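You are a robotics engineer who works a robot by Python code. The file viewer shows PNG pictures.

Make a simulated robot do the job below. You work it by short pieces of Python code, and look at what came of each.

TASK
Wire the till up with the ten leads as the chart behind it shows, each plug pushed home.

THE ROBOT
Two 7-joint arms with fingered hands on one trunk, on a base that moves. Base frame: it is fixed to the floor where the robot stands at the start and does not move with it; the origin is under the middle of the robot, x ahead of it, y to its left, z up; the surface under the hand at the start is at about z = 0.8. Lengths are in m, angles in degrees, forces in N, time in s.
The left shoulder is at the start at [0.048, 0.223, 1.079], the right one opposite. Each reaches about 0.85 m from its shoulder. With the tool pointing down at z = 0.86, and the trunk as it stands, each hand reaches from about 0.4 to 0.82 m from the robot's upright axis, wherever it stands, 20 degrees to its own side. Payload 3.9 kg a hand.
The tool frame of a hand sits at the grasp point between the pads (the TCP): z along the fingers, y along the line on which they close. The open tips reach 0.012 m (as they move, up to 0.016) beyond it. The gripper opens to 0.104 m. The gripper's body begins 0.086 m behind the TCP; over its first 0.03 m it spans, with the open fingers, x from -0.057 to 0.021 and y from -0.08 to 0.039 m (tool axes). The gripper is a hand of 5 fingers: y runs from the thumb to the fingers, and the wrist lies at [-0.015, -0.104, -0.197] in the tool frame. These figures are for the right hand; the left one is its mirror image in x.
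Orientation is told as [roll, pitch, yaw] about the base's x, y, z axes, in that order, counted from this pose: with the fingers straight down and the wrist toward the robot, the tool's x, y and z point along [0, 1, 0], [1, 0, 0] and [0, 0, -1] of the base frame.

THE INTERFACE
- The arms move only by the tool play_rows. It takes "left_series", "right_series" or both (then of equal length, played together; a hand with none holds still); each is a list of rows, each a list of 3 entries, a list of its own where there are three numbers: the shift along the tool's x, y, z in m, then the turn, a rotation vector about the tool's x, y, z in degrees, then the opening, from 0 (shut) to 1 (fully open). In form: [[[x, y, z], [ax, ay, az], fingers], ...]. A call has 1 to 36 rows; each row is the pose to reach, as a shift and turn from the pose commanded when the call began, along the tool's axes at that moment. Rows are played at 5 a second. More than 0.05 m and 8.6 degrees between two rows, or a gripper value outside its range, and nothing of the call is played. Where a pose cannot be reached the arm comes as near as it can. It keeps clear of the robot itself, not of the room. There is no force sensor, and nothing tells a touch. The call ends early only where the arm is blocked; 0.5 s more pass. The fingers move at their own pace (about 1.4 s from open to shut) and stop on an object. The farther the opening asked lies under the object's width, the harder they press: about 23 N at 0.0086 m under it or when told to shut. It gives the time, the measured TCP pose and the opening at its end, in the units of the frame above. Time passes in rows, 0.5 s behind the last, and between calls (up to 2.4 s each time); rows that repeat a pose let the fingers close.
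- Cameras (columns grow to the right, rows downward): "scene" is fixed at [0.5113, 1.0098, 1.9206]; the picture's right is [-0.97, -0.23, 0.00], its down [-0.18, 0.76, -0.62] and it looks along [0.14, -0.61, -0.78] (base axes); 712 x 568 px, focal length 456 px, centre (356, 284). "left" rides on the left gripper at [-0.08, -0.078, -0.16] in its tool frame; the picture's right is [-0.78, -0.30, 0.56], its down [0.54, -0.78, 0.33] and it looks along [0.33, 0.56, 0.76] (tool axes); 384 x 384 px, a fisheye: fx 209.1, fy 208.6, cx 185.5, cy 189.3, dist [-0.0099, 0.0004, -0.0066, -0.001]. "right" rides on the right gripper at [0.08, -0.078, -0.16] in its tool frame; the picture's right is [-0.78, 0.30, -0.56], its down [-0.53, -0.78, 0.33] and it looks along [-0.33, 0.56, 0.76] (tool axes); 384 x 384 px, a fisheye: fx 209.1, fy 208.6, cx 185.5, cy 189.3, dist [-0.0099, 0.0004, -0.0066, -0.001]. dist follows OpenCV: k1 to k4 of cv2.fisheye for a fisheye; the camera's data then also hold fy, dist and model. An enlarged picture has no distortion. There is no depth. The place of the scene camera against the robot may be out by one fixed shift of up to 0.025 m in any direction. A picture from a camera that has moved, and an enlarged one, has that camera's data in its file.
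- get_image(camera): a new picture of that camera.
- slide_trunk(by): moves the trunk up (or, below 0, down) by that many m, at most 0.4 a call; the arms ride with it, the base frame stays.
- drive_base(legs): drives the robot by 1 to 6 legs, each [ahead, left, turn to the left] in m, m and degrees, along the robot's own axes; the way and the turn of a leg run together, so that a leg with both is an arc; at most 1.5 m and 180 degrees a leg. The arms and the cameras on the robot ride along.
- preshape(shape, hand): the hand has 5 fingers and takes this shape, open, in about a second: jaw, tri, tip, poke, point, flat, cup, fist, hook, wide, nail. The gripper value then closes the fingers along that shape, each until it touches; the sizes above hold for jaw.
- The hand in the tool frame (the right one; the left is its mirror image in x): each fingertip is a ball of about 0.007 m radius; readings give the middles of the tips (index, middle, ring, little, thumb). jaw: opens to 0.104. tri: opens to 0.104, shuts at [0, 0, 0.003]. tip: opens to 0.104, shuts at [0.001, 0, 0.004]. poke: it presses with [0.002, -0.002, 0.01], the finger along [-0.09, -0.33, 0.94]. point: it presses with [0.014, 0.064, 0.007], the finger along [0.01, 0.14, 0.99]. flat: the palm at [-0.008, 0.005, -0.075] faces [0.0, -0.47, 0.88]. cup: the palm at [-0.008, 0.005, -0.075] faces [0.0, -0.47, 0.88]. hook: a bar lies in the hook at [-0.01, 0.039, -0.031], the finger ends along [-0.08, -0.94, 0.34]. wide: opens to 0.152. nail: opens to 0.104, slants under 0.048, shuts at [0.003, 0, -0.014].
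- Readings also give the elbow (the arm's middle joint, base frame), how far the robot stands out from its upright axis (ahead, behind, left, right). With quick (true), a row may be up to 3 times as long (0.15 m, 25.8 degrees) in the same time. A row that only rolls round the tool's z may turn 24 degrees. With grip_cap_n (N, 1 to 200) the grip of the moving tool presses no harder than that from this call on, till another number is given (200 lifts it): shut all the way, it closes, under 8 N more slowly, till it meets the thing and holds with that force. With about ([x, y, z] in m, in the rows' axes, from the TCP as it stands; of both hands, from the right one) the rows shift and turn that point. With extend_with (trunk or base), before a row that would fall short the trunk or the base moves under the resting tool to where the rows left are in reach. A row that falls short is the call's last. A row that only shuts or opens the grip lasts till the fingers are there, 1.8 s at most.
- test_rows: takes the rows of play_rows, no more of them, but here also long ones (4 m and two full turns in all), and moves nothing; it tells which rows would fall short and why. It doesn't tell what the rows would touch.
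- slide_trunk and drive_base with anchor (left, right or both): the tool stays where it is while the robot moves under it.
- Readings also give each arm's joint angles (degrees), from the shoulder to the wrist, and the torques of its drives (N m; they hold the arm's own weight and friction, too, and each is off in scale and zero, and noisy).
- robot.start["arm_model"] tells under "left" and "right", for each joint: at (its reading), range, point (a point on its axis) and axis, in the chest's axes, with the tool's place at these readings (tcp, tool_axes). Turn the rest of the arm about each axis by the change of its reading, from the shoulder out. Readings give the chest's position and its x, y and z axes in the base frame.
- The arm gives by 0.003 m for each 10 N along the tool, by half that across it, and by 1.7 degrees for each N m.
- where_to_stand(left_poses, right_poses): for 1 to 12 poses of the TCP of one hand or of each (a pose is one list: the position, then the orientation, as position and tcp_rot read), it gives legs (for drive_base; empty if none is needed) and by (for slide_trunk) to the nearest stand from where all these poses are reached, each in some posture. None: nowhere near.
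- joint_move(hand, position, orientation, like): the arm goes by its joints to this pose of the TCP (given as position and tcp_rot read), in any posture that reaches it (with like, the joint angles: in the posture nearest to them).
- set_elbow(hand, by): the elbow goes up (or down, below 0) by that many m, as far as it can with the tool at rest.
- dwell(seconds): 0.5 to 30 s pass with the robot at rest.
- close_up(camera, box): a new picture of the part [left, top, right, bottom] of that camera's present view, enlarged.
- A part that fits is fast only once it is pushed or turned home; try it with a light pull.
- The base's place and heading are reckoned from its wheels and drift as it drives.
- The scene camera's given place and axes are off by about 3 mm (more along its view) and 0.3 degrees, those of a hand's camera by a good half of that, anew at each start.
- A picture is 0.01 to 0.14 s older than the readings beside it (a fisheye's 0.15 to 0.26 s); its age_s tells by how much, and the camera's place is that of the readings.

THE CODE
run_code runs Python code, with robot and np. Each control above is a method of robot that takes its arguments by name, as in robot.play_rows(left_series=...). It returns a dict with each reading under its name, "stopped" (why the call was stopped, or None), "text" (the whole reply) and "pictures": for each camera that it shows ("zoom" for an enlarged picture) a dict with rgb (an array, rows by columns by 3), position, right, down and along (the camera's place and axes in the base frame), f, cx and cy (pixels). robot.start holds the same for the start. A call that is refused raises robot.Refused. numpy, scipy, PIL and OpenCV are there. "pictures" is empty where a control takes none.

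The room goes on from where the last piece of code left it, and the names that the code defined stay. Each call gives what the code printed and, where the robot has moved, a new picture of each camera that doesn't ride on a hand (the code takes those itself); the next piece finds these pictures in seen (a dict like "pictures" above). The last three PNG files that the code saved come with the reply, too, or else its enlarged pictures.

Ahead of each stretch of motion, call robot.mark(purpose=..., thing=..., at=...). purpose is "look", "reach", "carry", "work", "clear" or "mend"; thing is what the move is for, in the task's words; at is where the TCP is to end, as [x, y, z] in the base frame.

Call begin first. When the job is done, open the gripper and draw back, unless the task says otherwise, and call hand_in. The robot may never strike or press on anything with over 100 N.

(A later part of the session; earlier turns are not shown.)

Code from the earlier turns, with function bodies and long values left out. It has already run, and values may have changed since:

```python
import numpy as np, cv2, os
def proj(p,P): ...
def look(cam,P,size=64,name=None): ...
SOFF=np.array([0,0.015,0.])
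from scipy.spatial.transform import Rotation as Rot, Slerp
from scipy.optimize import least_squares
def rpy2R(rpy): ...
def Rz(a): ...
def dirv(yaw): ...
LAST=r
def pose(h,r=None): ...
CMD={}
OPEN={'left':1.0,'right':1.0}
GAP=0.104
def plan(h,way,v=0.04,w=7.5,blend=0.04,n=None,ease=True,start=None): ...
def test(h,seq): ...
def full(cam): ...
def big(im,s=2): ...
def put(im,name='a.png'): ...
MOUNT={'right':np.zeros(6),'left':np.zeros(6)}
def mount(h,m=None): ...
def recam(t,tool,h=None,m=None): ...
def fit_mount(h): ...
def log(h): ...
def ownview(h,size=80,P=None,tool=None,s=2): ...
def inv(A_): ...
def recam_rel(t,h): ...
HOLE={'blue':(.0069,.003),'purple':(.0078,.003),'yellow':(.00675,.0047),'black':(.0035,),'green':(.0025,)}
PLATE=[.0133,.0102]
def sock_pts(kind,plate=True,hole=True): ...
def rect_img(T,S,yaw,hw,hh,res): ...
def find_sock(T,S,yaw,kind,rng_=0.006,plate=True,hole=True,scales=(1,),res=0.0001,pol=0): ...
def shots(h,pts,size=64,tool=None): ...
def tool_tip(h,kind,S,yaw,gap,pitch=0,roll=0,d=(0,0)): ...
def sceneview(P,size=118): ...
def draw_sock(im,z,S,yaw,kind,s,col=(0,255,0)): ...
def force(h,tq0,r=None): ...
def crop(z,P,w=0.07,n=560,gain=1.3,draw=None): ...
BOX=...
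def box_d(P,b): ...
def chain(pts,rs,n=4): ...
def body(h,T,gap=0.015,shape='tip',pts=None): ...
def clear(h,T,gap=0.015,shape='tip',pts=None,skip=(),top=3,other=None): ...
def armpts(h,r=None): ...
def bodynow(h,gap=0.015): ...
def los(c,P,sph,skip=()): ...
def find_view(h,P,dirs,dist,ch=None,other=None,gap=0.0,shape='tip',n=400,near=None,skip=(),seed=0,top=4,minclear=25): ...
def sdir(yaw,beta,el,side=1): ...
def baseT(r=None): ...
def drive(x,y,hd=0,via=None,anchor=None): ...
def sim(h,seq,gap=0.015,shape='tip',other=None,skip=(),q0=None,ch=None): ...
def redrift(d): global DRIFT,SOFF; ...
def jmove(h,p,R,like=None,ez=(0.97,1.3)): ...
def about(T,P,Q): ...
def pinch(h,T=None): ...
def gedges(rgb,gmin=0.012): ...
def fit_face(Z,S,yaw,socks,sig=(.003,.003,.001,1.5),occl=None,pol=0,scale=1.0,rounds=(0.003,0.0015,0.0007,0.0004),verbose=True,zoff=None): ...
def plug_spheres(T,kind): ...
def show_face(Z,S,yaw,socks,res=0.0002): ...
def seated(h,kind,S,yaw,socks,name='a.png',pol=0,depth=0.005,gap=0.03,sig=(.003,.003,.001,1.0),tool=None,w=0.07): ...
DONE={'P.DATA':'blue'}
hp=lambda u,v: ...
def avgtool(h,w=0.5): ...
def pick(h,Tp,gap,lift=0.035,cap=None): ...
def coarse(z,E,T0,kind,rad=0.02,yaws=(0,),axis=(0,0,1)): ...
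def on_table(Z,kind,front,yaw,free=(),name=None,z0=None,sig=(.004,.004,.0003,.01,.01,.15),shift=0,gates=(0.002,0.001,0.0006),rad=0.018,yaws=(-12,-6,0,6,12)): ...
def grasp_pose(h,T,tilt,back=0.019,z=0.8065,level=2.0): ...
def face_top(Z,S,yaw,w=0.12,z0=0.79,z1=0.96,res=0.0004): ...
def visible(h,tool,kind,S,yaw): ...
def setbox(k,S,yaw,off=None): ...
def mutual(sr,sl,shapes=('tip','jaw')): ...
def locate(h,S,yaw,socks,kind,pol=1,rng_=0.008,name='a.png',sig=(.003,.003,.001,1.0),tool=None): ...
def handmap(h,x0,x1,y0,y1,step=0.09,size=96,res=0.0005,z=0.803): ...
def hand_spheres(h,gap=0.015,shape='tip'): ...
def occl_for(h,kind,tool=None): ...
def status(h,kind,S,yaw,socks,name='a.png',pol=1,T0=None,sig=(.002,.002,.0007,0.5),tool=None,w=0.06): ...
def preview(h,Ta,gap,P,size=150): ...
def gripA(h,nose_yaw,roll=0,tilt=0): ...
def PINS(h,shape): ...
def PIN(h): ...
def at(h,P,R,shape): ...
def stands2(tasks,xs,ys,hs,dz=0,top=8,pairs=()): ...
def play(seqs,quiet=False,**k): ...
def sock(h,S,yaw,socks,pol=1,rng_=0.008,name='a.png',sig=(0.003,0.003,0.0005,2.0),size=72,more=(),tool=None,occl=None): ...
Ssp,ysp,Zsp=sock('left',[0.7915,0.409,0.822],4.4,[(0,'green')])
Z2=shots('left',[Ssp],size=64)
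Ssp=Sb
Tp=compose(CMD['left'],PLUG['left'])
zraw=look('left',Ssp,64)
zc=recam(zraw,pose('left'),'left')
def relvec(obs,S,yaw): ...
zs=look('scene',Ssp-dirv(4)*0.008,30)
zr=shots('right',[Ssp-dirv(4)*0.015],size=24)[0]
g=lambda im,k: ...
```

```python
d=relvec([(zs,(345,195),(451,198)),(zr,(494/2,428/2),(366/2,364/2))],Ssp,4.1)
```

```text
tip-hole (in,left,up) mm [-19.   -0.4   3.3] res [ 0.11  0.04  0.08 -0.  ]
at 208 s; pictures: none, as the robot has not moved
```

```python
zo=ownview('left',size=70)
for pit in (-4,0,4):
  for yw in (0,3,6,9):
    R_=Rot.from_euler('xyz',[0,pit,yw],degrees=True).as_matrix()
    o=[]
    for z in (zs,zr,zo):
        a,b=proj(z,Tp[0]-R_[:,0]*0.03),proj(z,Tp[0]+R_[:,0]*0.014); o.append(np.degrees(np.arctan((b[1]-a[1])/(b[0]-a[0]))))
    print(pit,yw,np.round(o,1))
print('seen', np.degrees(np.arctan(7/57)), np.degrees(np.arctan(132/366)))
a,b=proj(zo,Tp[0]-Tp[1][:,0]*0.03),proj(zo,Tp[0]+Tp[1][:,0]*0.014); print(np.degrees(np.arctan((b[1]-a[1])/(b[0]-a[0]))))
zr2=shots('right',[Ssp-dirv(4)*0.04],size=24)[0]; put(g(big(zr2['rgb'],2),1.6),'b.png')
```

```text
-4 0 [ 13.6  20.9 -27.2]
-4 3 [ 10.9  19.1 -30.1]
-4 6 [  8.3  17.1 -33. ]
-4 9 [  5.6  15.1 -35.8]
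0 0 [ 11.6  23.3 -25.4]
0 3 [  8.9  21.5 -28.3]
0 6 [  6.3  19.6 -31.1]
0 9 [  3.6  17.6 -33.9]
4 0 [  9.6  25.7 -23.6]
4 3 [  6.9  23.9 -26.4]
4 6 [  4.2  22.1 -29.2]
4 9 [  1.6  20.2 -32. ]
seen 7.001267557495338 19.832129850218386
-29.207919542402394
at 208 s; pictures: b.png
```

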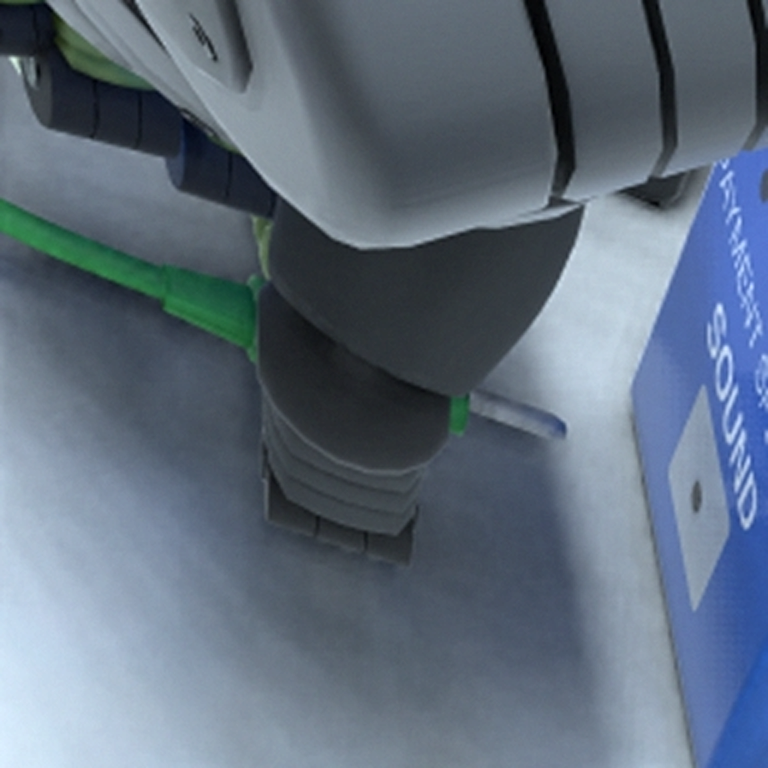

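```python
def shift(h,d,yaw,n=3,op=None,dR=None,**k):
    """move the tool by d (in,left,up) in socket axes"""
    p,R=CMD[h]; p=p+Rz(yaw)@np.array(d,float)
    s=plan(h,[(p,R,OPEN[h] if op is None else op)],n=n)
    return play({h:s},**k)
robot.mark(purpose='work',thing='green plug into the speaker SOUND socket',at=[0.771,0.408,0.811])
shift('left',[0.016,0.0004,-0.0033],4.1,n=3)
```

```text
left [0.7544 0.4052 0.8112] [-4.4, -0.2, 94.1] gap 0.0048 q [  97   12 -102   78   67 -106  145] elb [0.53 0.51 1.07] err mm [ 1.7 -1.1  0.1] deg 0.3
at 209 s; pictures: scene
```

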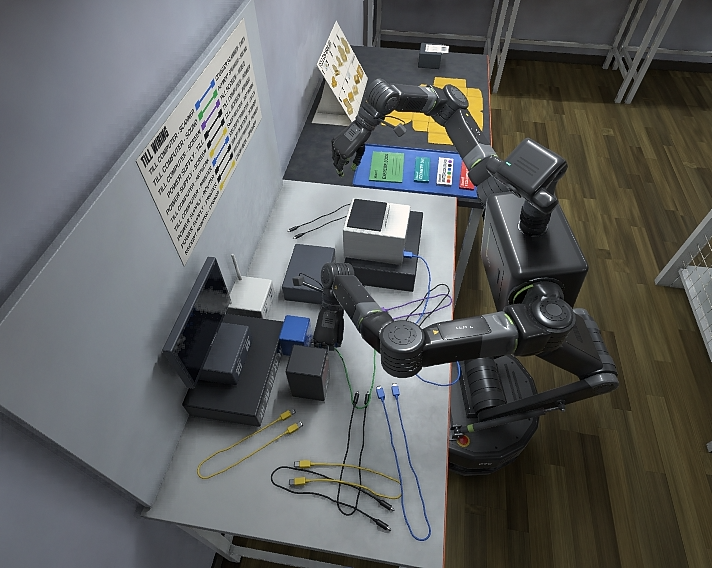

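```python
def two(S,h2='right',k1=1.5,k2=1.6,off=0.006,yaw=4):
    global zs,zr
    zs=look('scene',S-dirv(yaw)*off,30); zr=shots(h2,[S-dirv(yaw)*off],size=24)[0]
    put(g(zs['rgb'],k1),'a.png'); put(g(big(zr['rgb'],2),k2),'b.png')
two(Ssp)
```

```text
at 209 s; pictures: a.png, b.png
```

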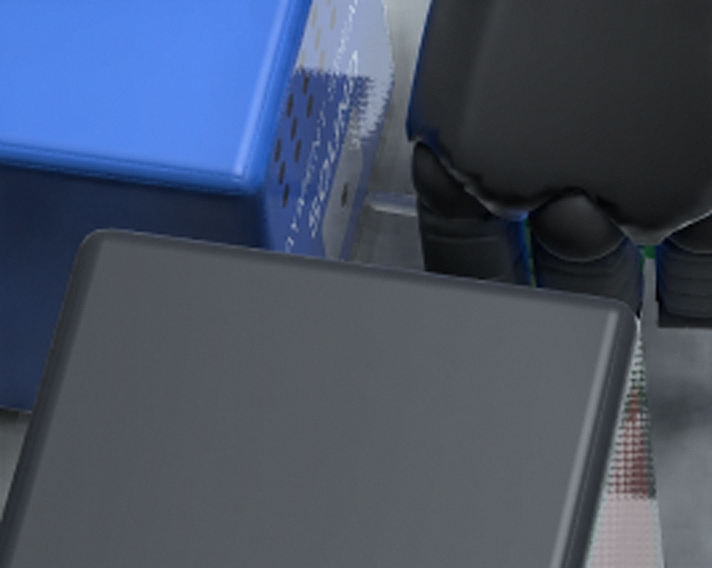

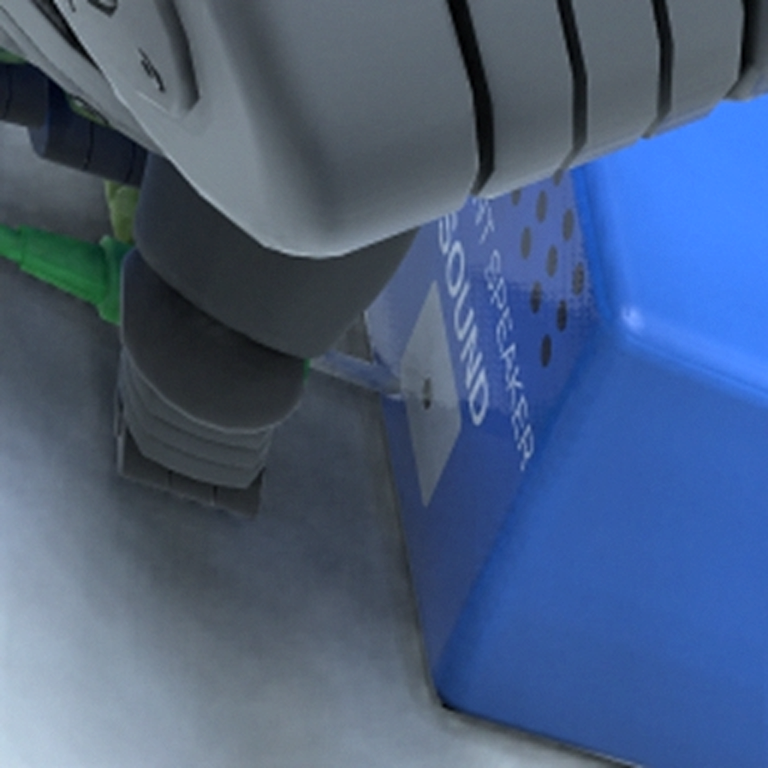

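```python
d=relvec([(zs,(345,195),(364,200)),(zr,(427/2,393/2),(405/2,391/2))],Ssp,4.1)
```

```text
tip-hole (in,left,up) mm [-3.  -0.2 -1.1] res [-0.19 -0.08 -0.14  0.  ]
at 209 s; pictures: none, as the robot has not moved
```

```python
tq0=np.array(LAST['left_joint torques']); pstart=pose('left')[0].copy()
p,R=CMD['left']; Q=Rz(4.1)
s=[(p+Q@np.array([x,0.0002,0.0011]),R,0.0) for x in (0.001,0.003,0.006,0.009,0.012,0.015,0.018)]
play({'left':s}); print(force('left',tq0), 'moved',Q.T@(pose('left')[0]-pstart), LAST['left_fingertips'])
```

```text
left [0.7708 0.4078 0.8114] [-4.4, -0.2, 94.1] gap 0.0048 q [  97   10 -102   72   67 -105  142] elb [0.53 0.5  1.07] err mm [ 0.1  0.  -0.8] deg 0.3
[ 8.2  0.6 -1.8] moved [0.0165 0.0014 0.0002] [[-0.0039, 0.0082, -0.0147], [0.0085, -0.0022, -0.0576], [0.025, -0.0031, -0.0652], [0.0372, -0.0055, -0.0696], [-0.0013, -0.0114, -0.0158]]
at 211 s; pictures: scene
```

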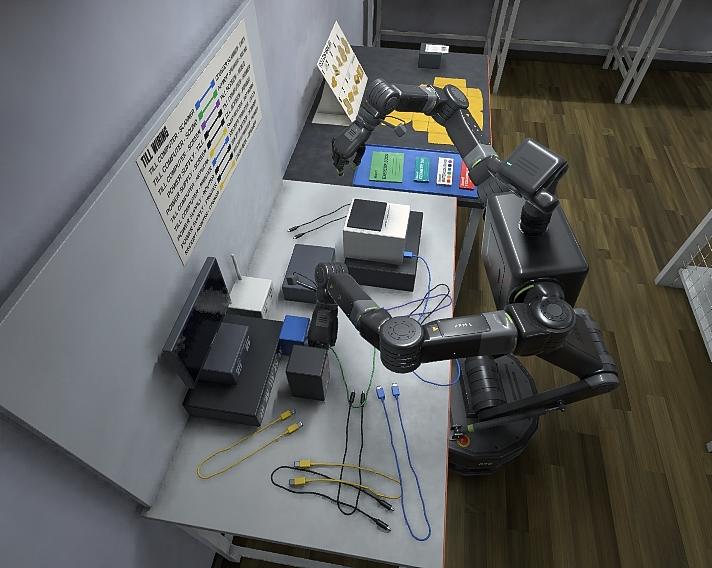

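```python
two(Ssp)
zo=ownview('left',size=70); put(g(big(zo['rgb'],2),1.6),'c.png')
```

```text
at 211 s; pictures: a.png, b.png, c.png
```

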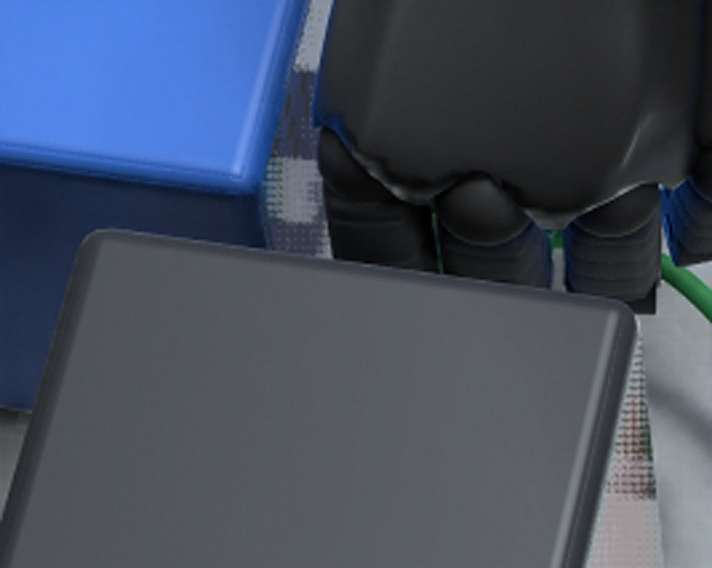

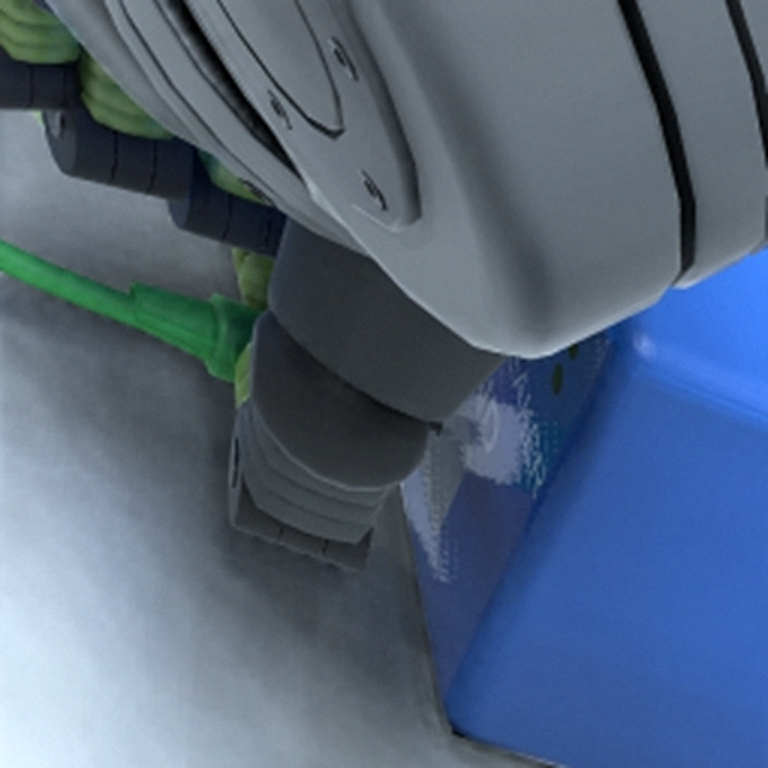

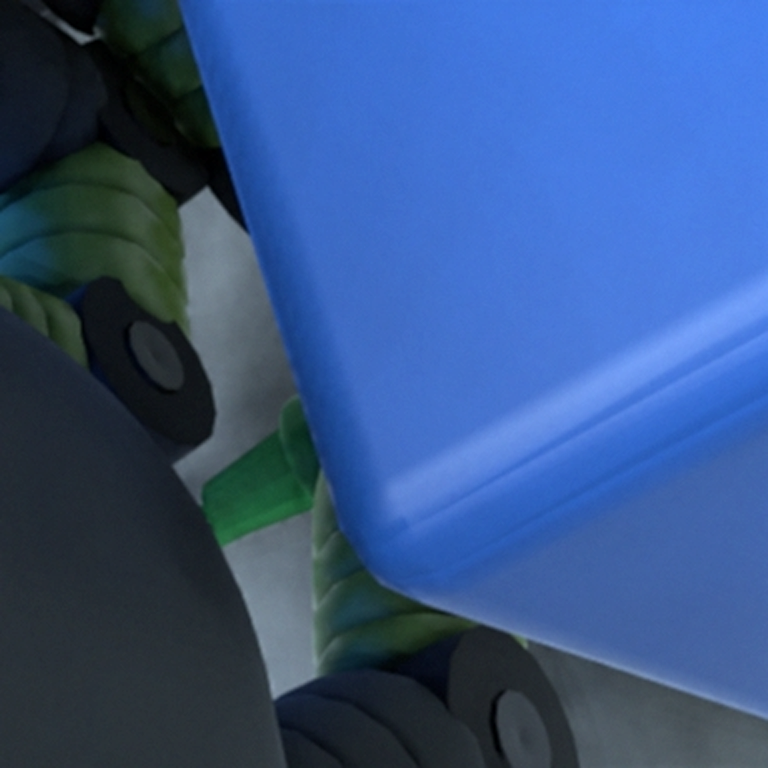

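```python
p,R=CMD['left']; Q=Rz(4.1)
o=0.017/GAP
pb=p+Q@np.array([-0.021,0,-0.002])
play({'left':[(p+Q@np.array([-0.002,0,0]),R,o),(p+Q@np.array([-0.004,0,0]),R,o),(p+Q@np.array([-0.013,0,-0.001]),R,o),(pb,R,o),(pb,R,0.0)]},grip_cap_n=15)
print(LAST['left_fingertips'])
```

```text
left [0.7496 0.4061 0.8094] [-4.5, -0.2, 94.2] gap 0.0009 q [  97   12 -102   79   67 -107  146] elb [0.52 0.52 1.07] err mm [-0.1 -0.2 -0.8] deg 0.3
[[-0.006, 0.005, -0.0142], [0.0081, -0.0037, -0.0537], [0.0255, -0.0063, -0.0609], [0.0354, -0.0069, -0.0673], [-0.0029, -0.0098, -0.0159]]
at 215 s; pictures: scene
```

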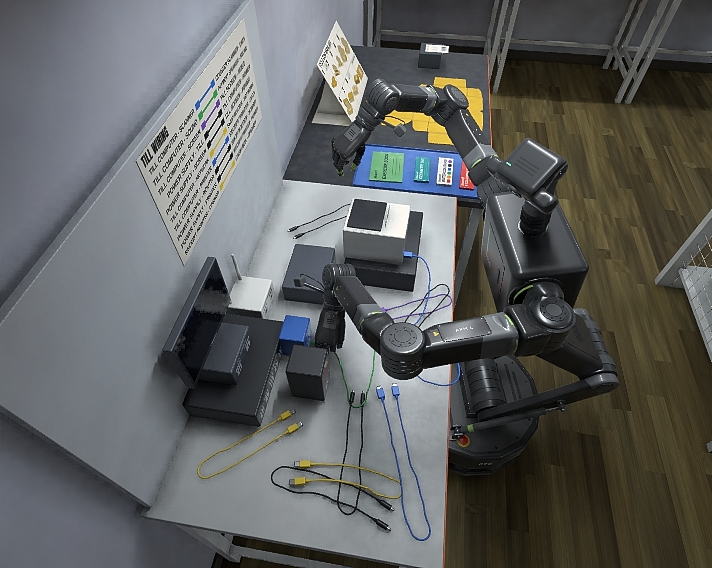

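```python
two(Ssp,off=0.015)
zo=ownview('left',size=70); put(g(big(zo['rgb'],2),1.6),'c.png')
```

```text
at 218 s; pictures: a.png, b.png, c.png
```

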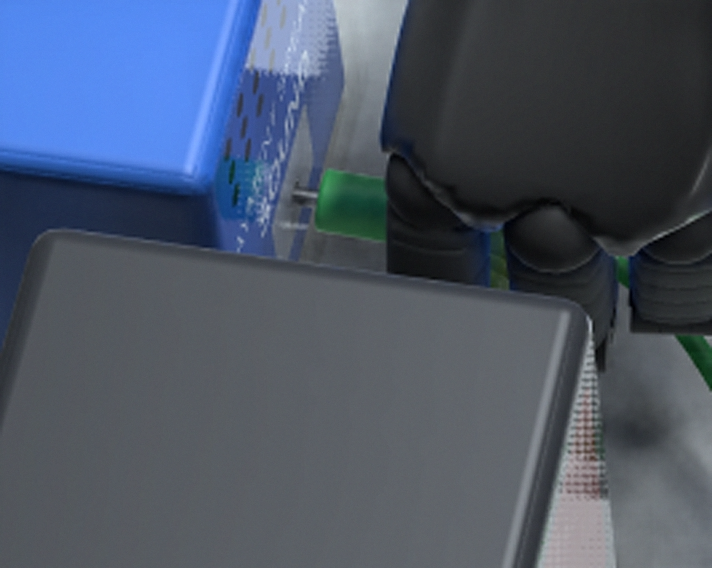

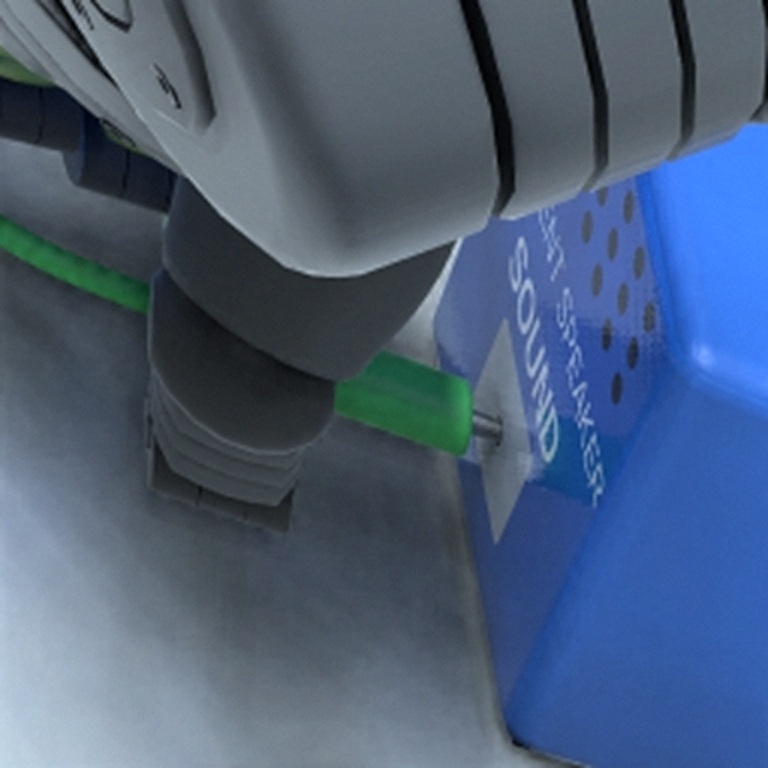

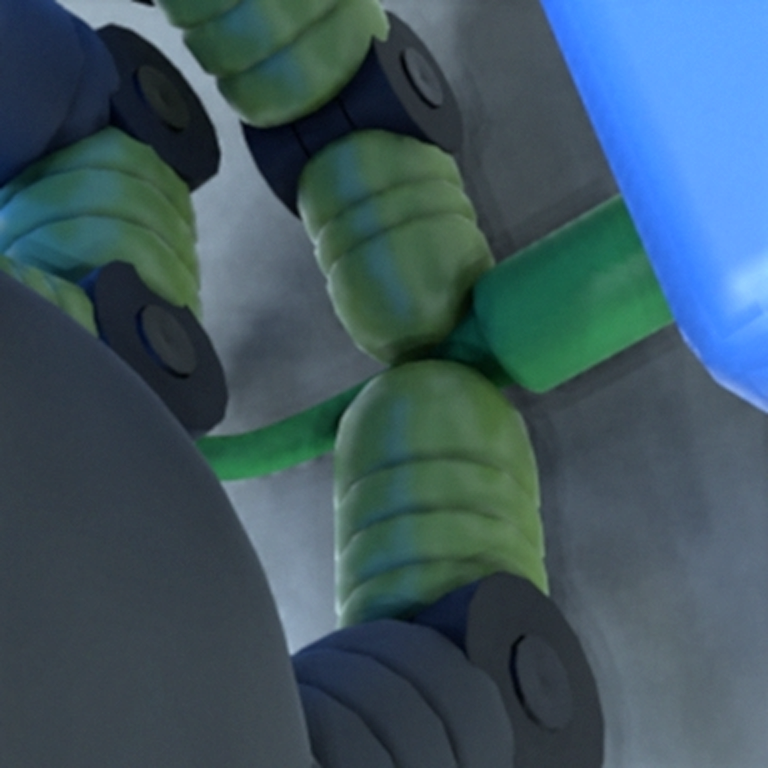

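```python
tq0=np.array(LAST['left_joint torques']); pstart=pose('left')[0].copy()
p,R=CMD['left']
s=[(p+Q@np.array([x,0,-0.0003]),R,0.0) for x in (0.003,0.006,0.009,0.012)]
play({'left':s}); print(force('left',tq0), 'moved',Q.T@(pose('left')[0]-pstart), LAST['left_fingertips'])
```

```text
left [0.757  0.4069 0.8099] [-4.4, -0.1, 94.5] gap 0.0004 q [  97   11 -103   76   68 -105  144] elb [0.53 0.51 1.07] err mm [-4.7 -0.2 -0. ] deg 0.2
[13.   0.7 -1.9] moved [0.0074 0.0003 0.0005] [[-0.006, 0.005, -0.0142], [0.008, -0.0032, -0.0593], [0.0253, -0.0052, -0.0659], [0.0365, -0.0048, -0.0711], [-0.0012, -0.0095, -0.0145]]
at 220 s; pictures: scene
```

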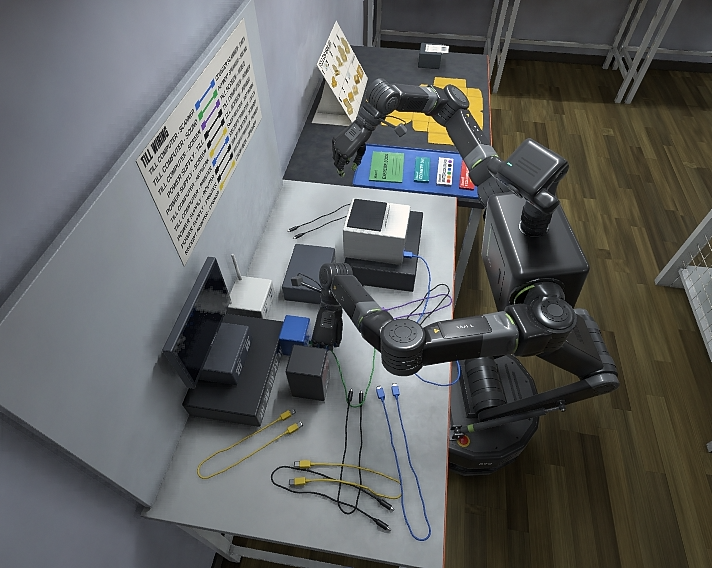

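```python
two(Ssp,off=0.015)
zo=ownview('left',size=70); put(g(big(zo['rgb'],2),1.6),'c.png')
```

```text
at 220 s; pictures: a.png, b.png, c.png
```

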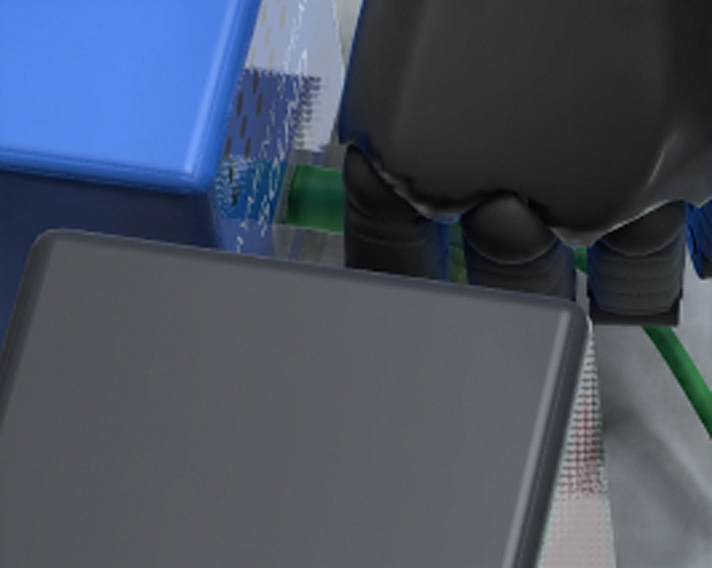

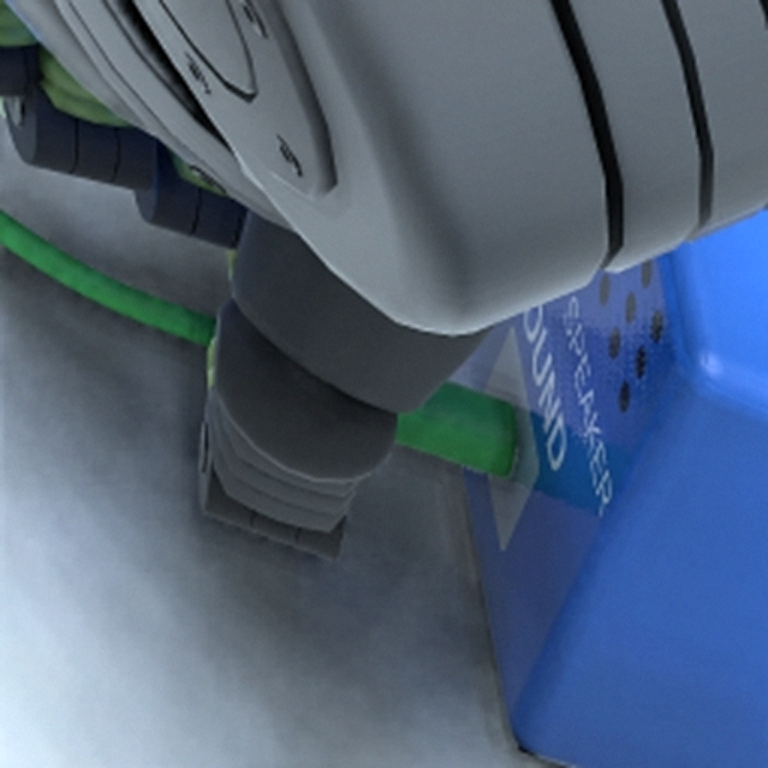

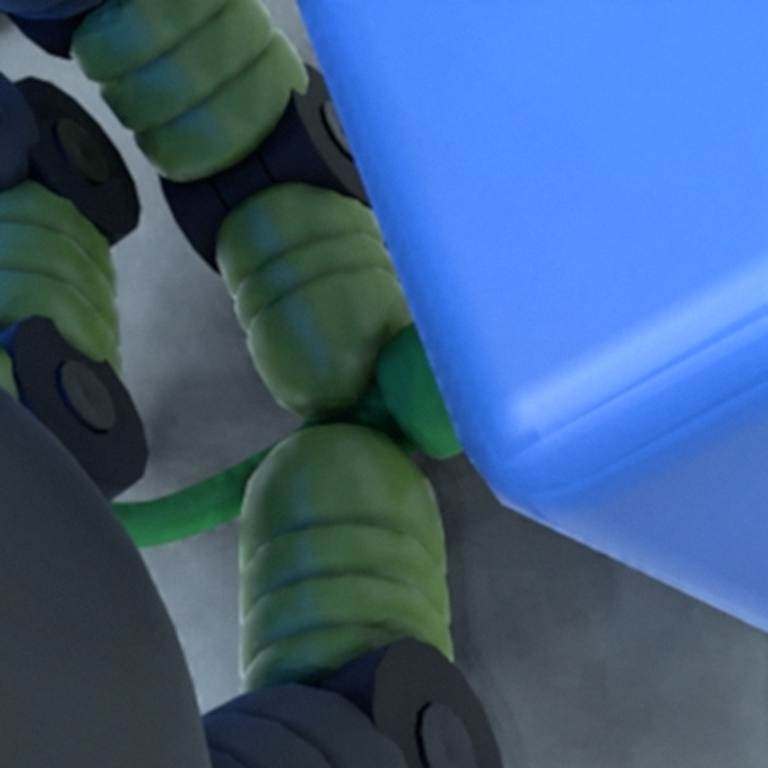

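```python
DONE
p,R=CMD['left']
Rs=rpy2R([0,0,94.1]); Cs=Ssp+dirv(4.1)*0.035; Cs[2]=0.874
BOX['speaker']=(tuple((Ssp+dirv(94.1)*0.0395)[:2]),4.1,0.068,0.079,0.8,0.891)
st=[(p+Q@np.array([0.002,0,0]),R,0.0),(p+Q@np.array([-0.008,0,0]),R,0.0),(p+Q@np.array([-0.010,0,0]),R,0.016/GAP)]
s=plan('left',[(p+Q@np.array([-0.012,0,0.03]),R,0.03/GAP,0.01),(np.array([0.765,0.408,0.912]),Rs,0.7,0.02),(Cs+np.array([0,0,0.045]),Rs,0.97,0.015),(Cs,Rs,0.97)],start=st[-1],v=0.025)
sim('left',st+s,gap=None,shape='nail')
for i,x in enumerate(st+s): print(i,np.round(x[0],3),round(x[2],2),clear('left',(x[0],x[1]),x[2]*GAP,'nail',top=2))
print(DONE, test('left',st+s))
```

```text
left rows 13 clear (1.5, 'speaker', 'middle', 12) margin 3 ikerr 0.0002 q [ 102.   -2. -102.   46.   71. -105.  122.]
0 [0.764 0.407 0.81 ] 0.0 [(8.5, 'speaker', 'index'), (16.8, 'table', 'index')]
1 [0.754 0.407 0.81 ] 0.0 [(16.8, 'table', 'index'), (18.5, 'speaker', 'index')]
2 [0.752 0.406 0.81 ] 0.15 [(16.8, 'table', 'index'), (20.5, 'speaker', 'index')]
3 [0.751 0.406 0.82 ] 0.2 [(21.7, 'speaker', 'index'), (26.8, 'table', 'index')]
4 [0.75  0.406 0.84 ] 0.29 [(24.0, 'speaker', 'index'), (26.4, 'scanner', 'index')]
5 [0.755 0.407 0.864] 0.43 [(21.8, 'scanner', 'index'), (22.7, 'speaker', 'index')]
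6 [0.76  0.407 0.889] 0.57 [(17.2, 'scanner', 'index'), (22.7, 'speaker', 'index')]
7 [0.772 0.408 0.91 ] 0.72 [(14.3, 'scanner', 'index'), (29.6, 'speaker', 'index')]
8 [0.796 0.409 0.916] 0.84 [(11.8, 'scanner', 'index'), (33.1, 'speaker', 'index')]
9 [0.82  0.41  0.915] 0.95 [(17.7, 'scanner', 'index'), (34.6, 'speaker', 'index')]
10 [0.825 0.41  0.895] 0.97 [(18.2, 'speaker', 'index'), (20.9, 'scanner', 'index')]
11 [0.825 0.41  0.881] 0.97 [(8.6, 'speaker', 'middle'), (20.9, 'scanner', 'index')]
12 [0.825 0.41  0.874] 0.97 [(1.5, 'speaker', 'middle'), (20.9, 'scanner', 'index')]
{'P.DATA': 'blue'} every row is in reach
left fingertips at the last pose, as now bent (base frame): [[0.832, 0.414, 0.888], [0.818, 0.405, 0.933], [0.802, 0.402, 0.94], [0.79, 0.401, 0.945], [0.828, 0.399, 0.889]]
at 220 s; pictures: scene
```

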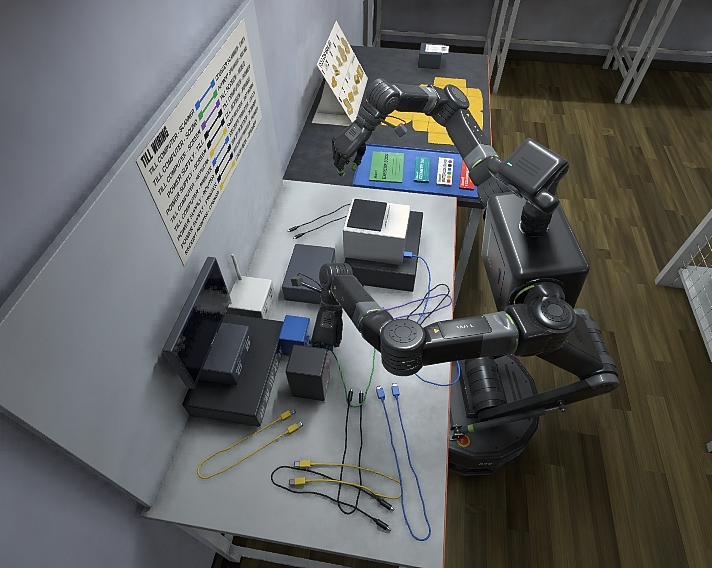

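```python
DONE['SPK.SOUND']='green'
Cs[2]=0.880
s=plan('left',[(p+Q@np.array([-0.012,0,0.03]),R,0.04/GAP,0.01),(np.array([0.765,0.408,0.912]),Rs,0.85,0.02),(Cs+np.array([0,0,0.04]),Rs,1.0,0.015),(Cs,Rs,1.0)],start=st[-1],v=0.022)
play({'left':st[:1]})
robot.mark(purpose='reach',thing='speaker',at=[float(x) for x in Cs])
play({'left':st[1:]+s})
```

```text
left [0.7571 0.407  0.8101] [-4.4, -0.3, 94.4] gap 0.0004 q [  97   11 -103   76   68 -105  144] elb [0.53 0.51 1.07] err mm [-6.6 -0.3  0.2] deg 0.3
left [0.8269 0.4087 0.8806] [0.0, 0.0, 93.7] gap 0.0944 q [ 102   -2 -102   46   71 -105  122] elb [0.55 0.44 1.1 ] err mm [ 1.9 -1.1  0.6] deg 0.4
at 224 s; pictures: scene
```

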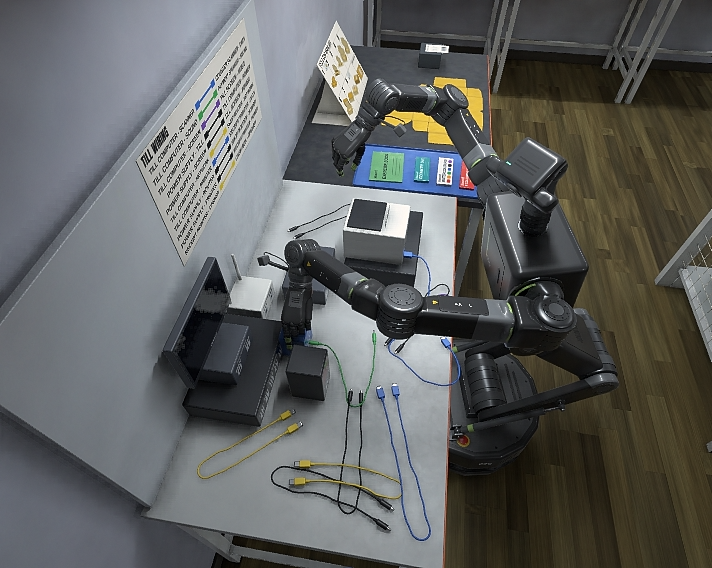

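```python
print(LAST['left_fingertips'])
zr=shots('right',[Ssp+np.array([0.01,0,0.02])],size=48)[0]; put(g(big(zr['rgb'],2),1.3),'b.png')
zs=look('scene',Ssp+np.array([0.01,0,0.02]),60); put(g(zs['rgb'],1.3),'a.png')
```

```text
[[-0.0012, 0.0548, 0.0039], [0.0079, -0.0047, -0.048], [0.0247, -0.007, -0.0549], [0.0358, -0.0082, -0.0613], [0.0003, -0.0601, 0.0007]]
at 226 s; pictures: b.png, a.png
```

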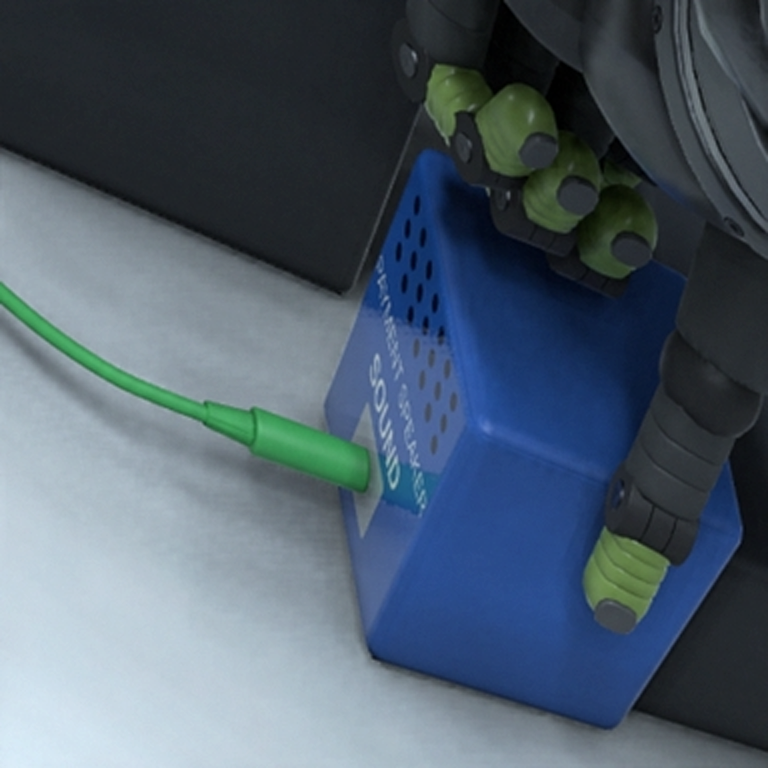

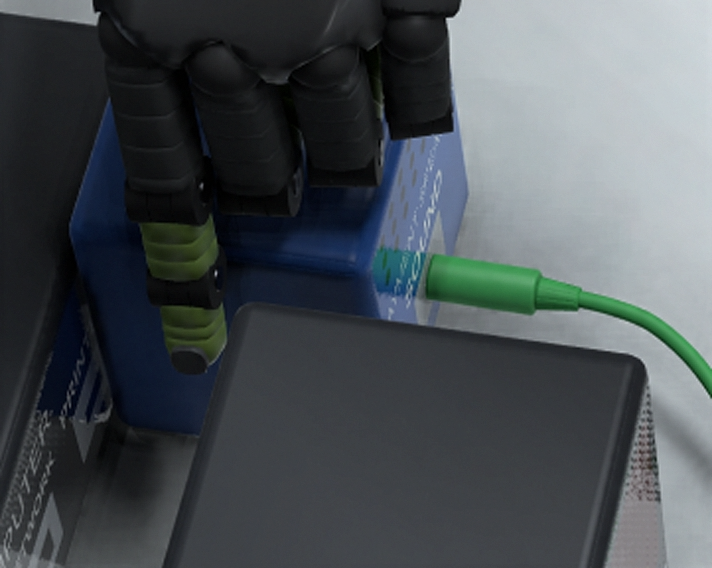

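```python
p,R=CMD['left']
Pf=np.array([0.700,0.388,0.8795]); Rf=rpy2R([0,0,99])
s=plan('left',[(p+np.array([-0.008,0,0.005]),R,0.0,0.005),(Pf+np.array([0.008,0,0.005]),Rf,0.0,0.005),(Pf,Rf,0.0)],v=0.025,start=(p,R,0.0))
print(test('left',s))
sim('left',s,gap=0.08,shape='nail',skip=('speaker',))
```

```text
every row is in reach
left fingertips at the last pose, as now bent (base frame): [[0.694, 0.441, 0.875], [0.694, 0.382, 0.927], [0.677, 0.377, 0.934], [0.666, 0.374, 0.941], [0.71, 0.328, 0.879]]
left rows 8 clear (14.4, 'scanner', 'index', 1) margin 3 ikerr 0.0001 q [ 108.   13. -104.   88.   85. -112.  154.]
at 229 s; pictures: scene
```

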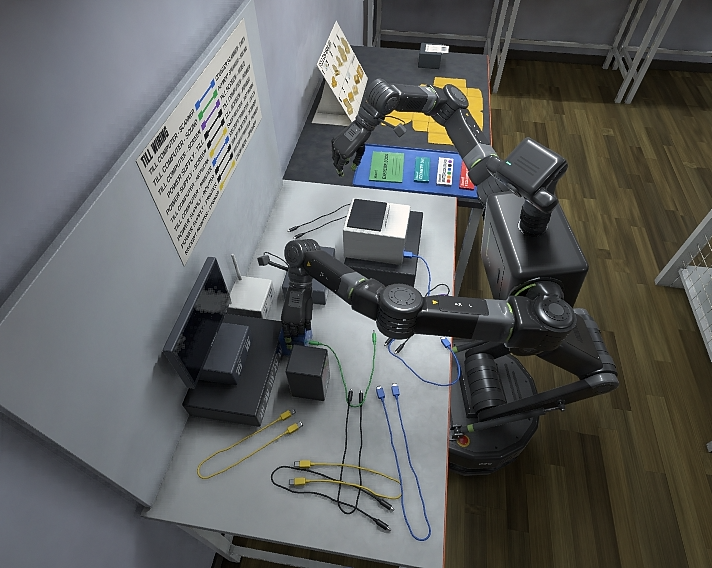

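```python
robot.mark(purpose='carry',thing='speaker',at=[float(x) for x in Pf])
play({'left':[(p,R,0.0)]},grip_cap_n=15); print(LAST['left_fingertips'])
play({'left':s})
```

```text
left [0.8274 0.4071 0.8796] [-0.1, 0.1, 93.8] gap 0.077 q [ 102   -2 -102   46   71 -105  122] elb [0.55 0.44 1.1 ] err mm [ 2.4 -2.7 -0.4] deg 0.3
[[-0.0004, 0.0455, 0.004], [0.0082, -0.0027, -0.0524], [0.025, -0.0069, -0.0601], [0.0347, -0.0084, -0.0659], [0.0, -0.044, 0.0032]]
left [0.7031 0.3873 0.8841] [-0.5, 0.0, 98.8] gap 0.0751 q [ 116   11 -113   88   93 -105  154] elb [0.51 0.51 1.17] err mm [ 3.1 -0.7  4.6] deg 0.5
at 233 s; pictures: scene
```

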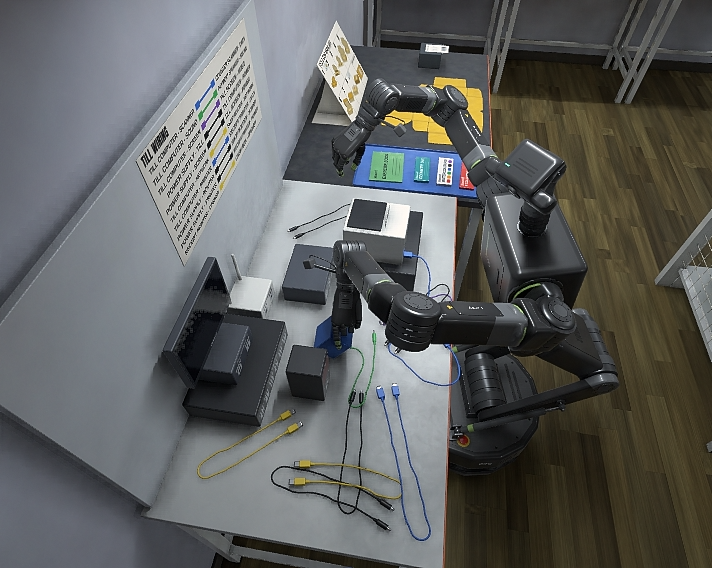

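```python
zs=look('scene',np.array([0.65,0.45,0.82]),110); put(g(zs['rgb'],1.2),'a.png')
zr=shots('right',[np.array([0.66,0.40,0.82])],size=90)[0]; put(g(big(zr['rgb'],2),1.2),'b.png')
```

```text
at 233 s; pictures: a.png, b.png
```

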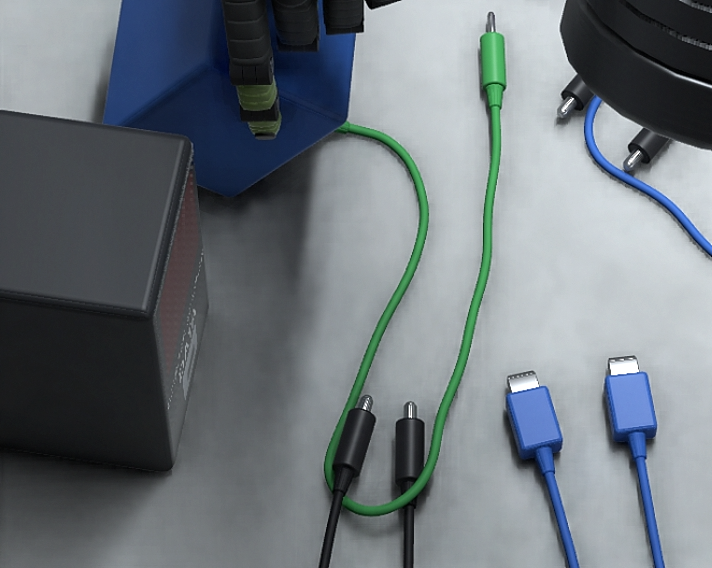

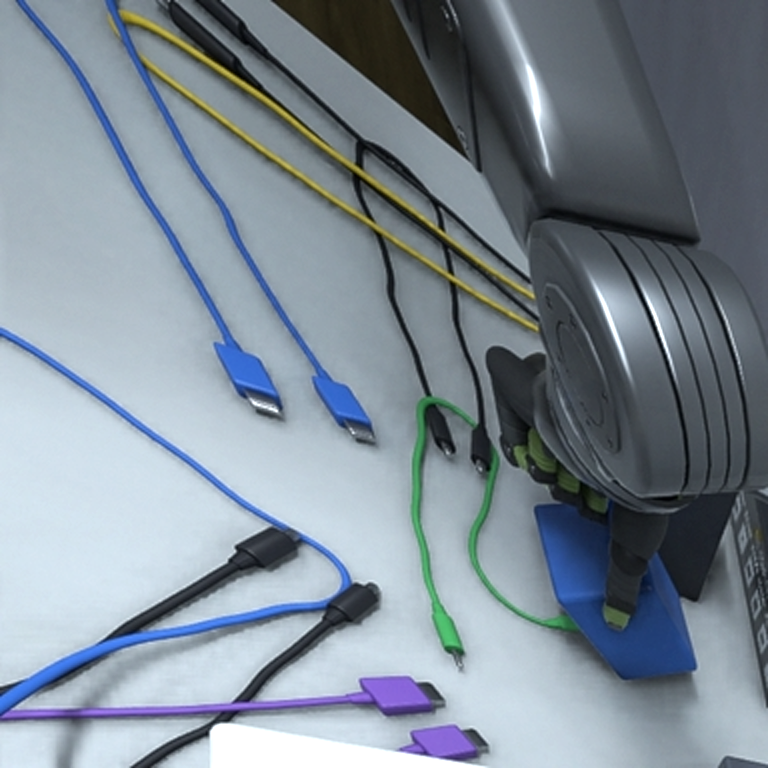

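```python
zl=full('left'); put(big(zl['rgb'],2),'a.png')
zr=shots('right',[np.array([0.70,0.36,0.84])],size=40,tool=pose('right'))[0]; put(g(big(zr['rgb'],2),1.3),'b.png')
zs=look('scene',np.array([0.71,0.41,0.84]),50); put(g(zs['rgb'],1.5),'c.png')
print(pose('right'),CMD['right'])
```

```text
(array([ 0.7819, -0.0144,  1.101 ]), array([[-0.7839,  0.6046,  0.1411],
       [ 0.595 ,  0.7965, -0.1071],
       [-0.1771,  0.    , -0.9842]])) (array([ 0.7814, -0.0142,  1.1006]), array([[-0.7839,  0.6046,  0.1411],
       [ 0.595 ,  0.7965, -0.1071],
       [-0.1771,  0.    , -0.9842]]))
at 233 s; pictures: a.png, b.png, c.png
```

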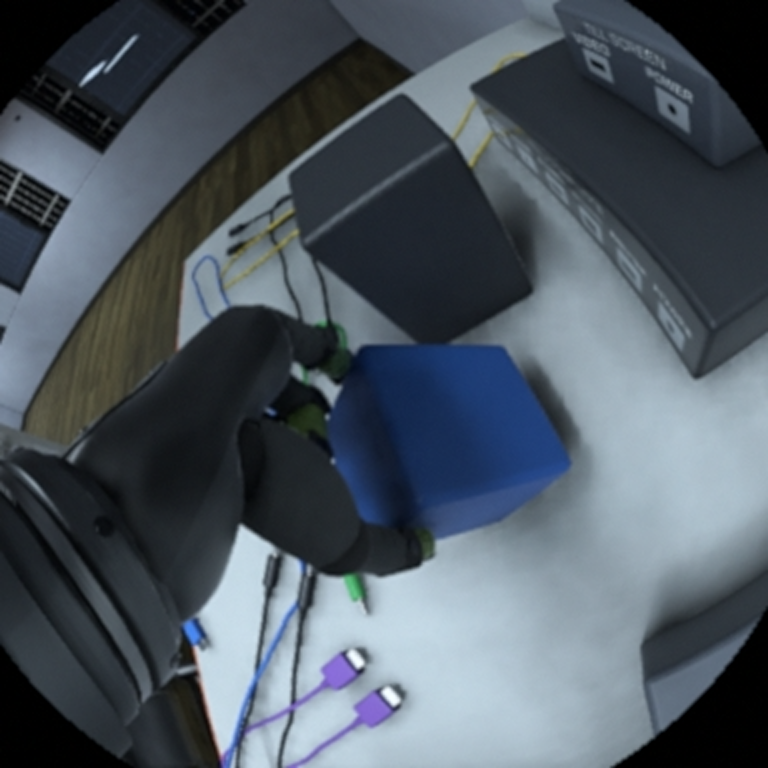

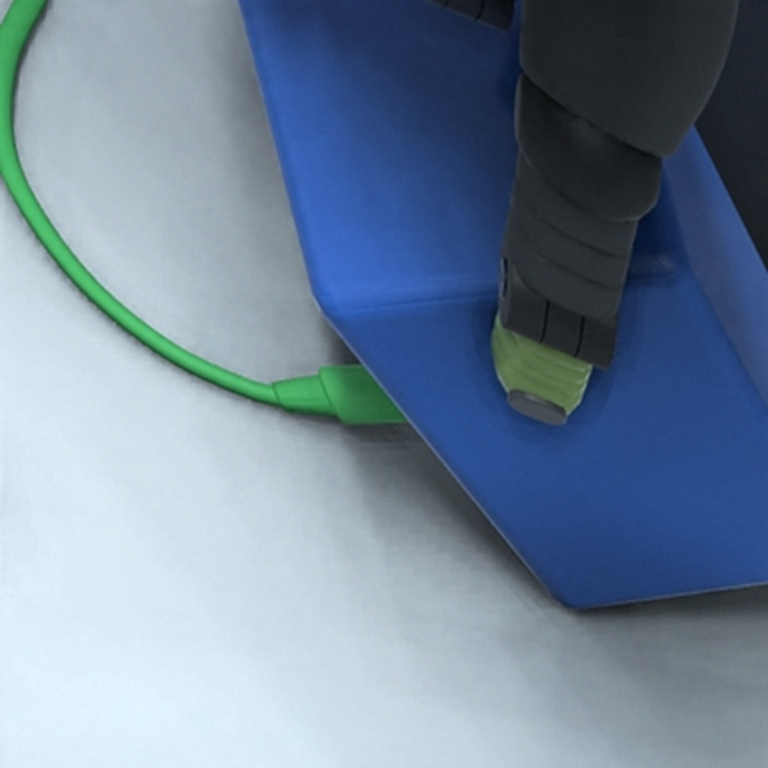

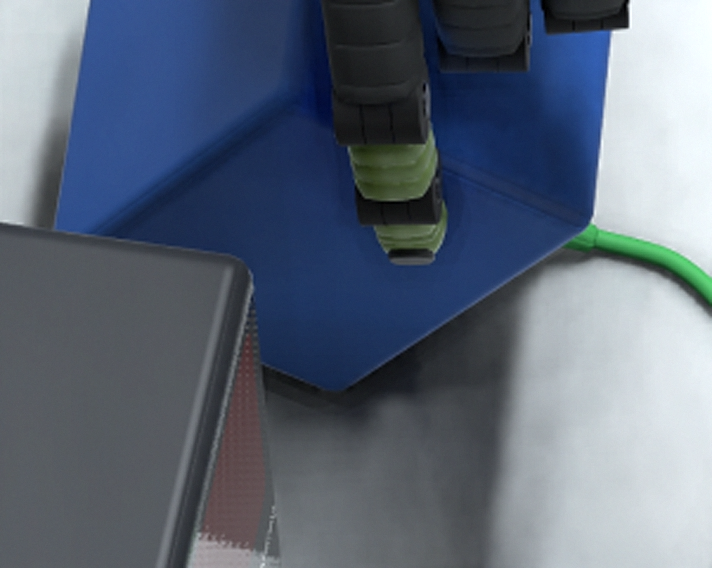

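```python
p,R=CMD['left']; pn=pose('left')[0]; f=dirv(9)
r_=0.0845; a0=-4.5; a1=25
E=pn-f*r_*np.sin(np.radians(a0)); E[2]=0.8
s=[]
for a in np.linspace(a0,a1,7)[1:]:
    q_=E+f*r_*np.sin(np.radians(a)); q_[2]=0.8+r_*np.cos(np.radians(a))-0.002
    s.append((q_,R,0.0))
print([np.round(x[0],4) for x in s]); print(test('left',s))
robot.mark(purpose='mend',thing='speaker',at=[float(x) for x in s[-1][0]])
play({'left':s}); print(LAST['left_fingertips'])
```

```text
[array([0.7103, 0.3884, 0.8825]), array([0.7174, 0.3896, 0.8821]), array([0.7245, 0.3907, 0.8812]), array([0.7315, 0.3918, 0.8796]), array([0.7383, 0.3929, 0.8774]), array([0.7449, 0.3939, 0.8746])]
every row is in reach
left fingertips at the last pose, as now bent (base frame): [[0.74, 0.438, 0.871], [0.738, 0.39, 0.934], [0.722, 0.385, 0.94], [0.71, 0.382, 0.946], [0.754, 0.35, 0.872]]
left [0.7473 0.393  0.881 ] [0.0, 0.2, 98.9] gap 0.0752 q [ 113    6 -114   74   90 -104  145] elb [0.53 0.49 1.15] err mm [ 2.4 -0.9  6.4] deg 0.2
[[-0.0005, 0.0451, 0.0049], [0.0076, -0.0025, -0.0585], [0.0254, -0.0044, -0.0649], [0.0372, -0.0073, -0.0704], [0.0, -0.0441, 0.0024]]
at 235 s; pictures: scene
```

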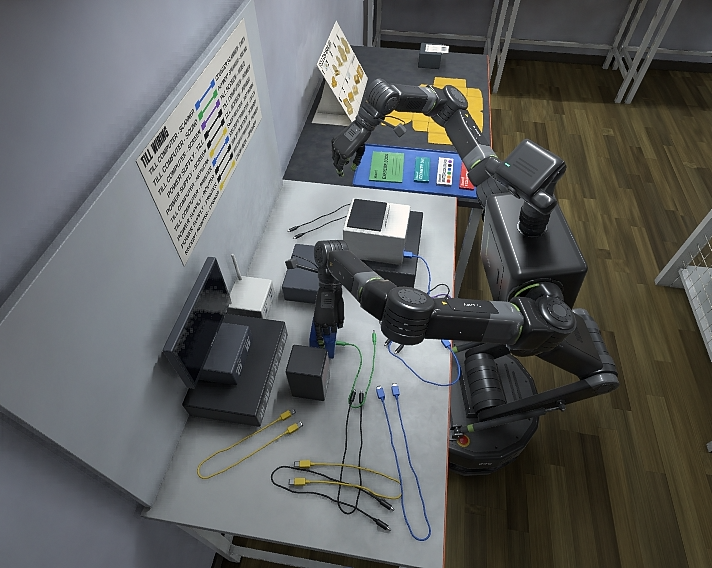

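```python
zr=shots('right',[np.array([0.72,0.37,0.84])],size=48,tool=pose('right'))[0]; put(g(big(zr['rgb'],2),1.3),'b.png')
zs=look('scene',np.array([0.72,0.41,0.84]),50); put(g(zs['rgb'],1.5),'c.png')
```

```text
at 235 s; pictures: b.png, c.png
```

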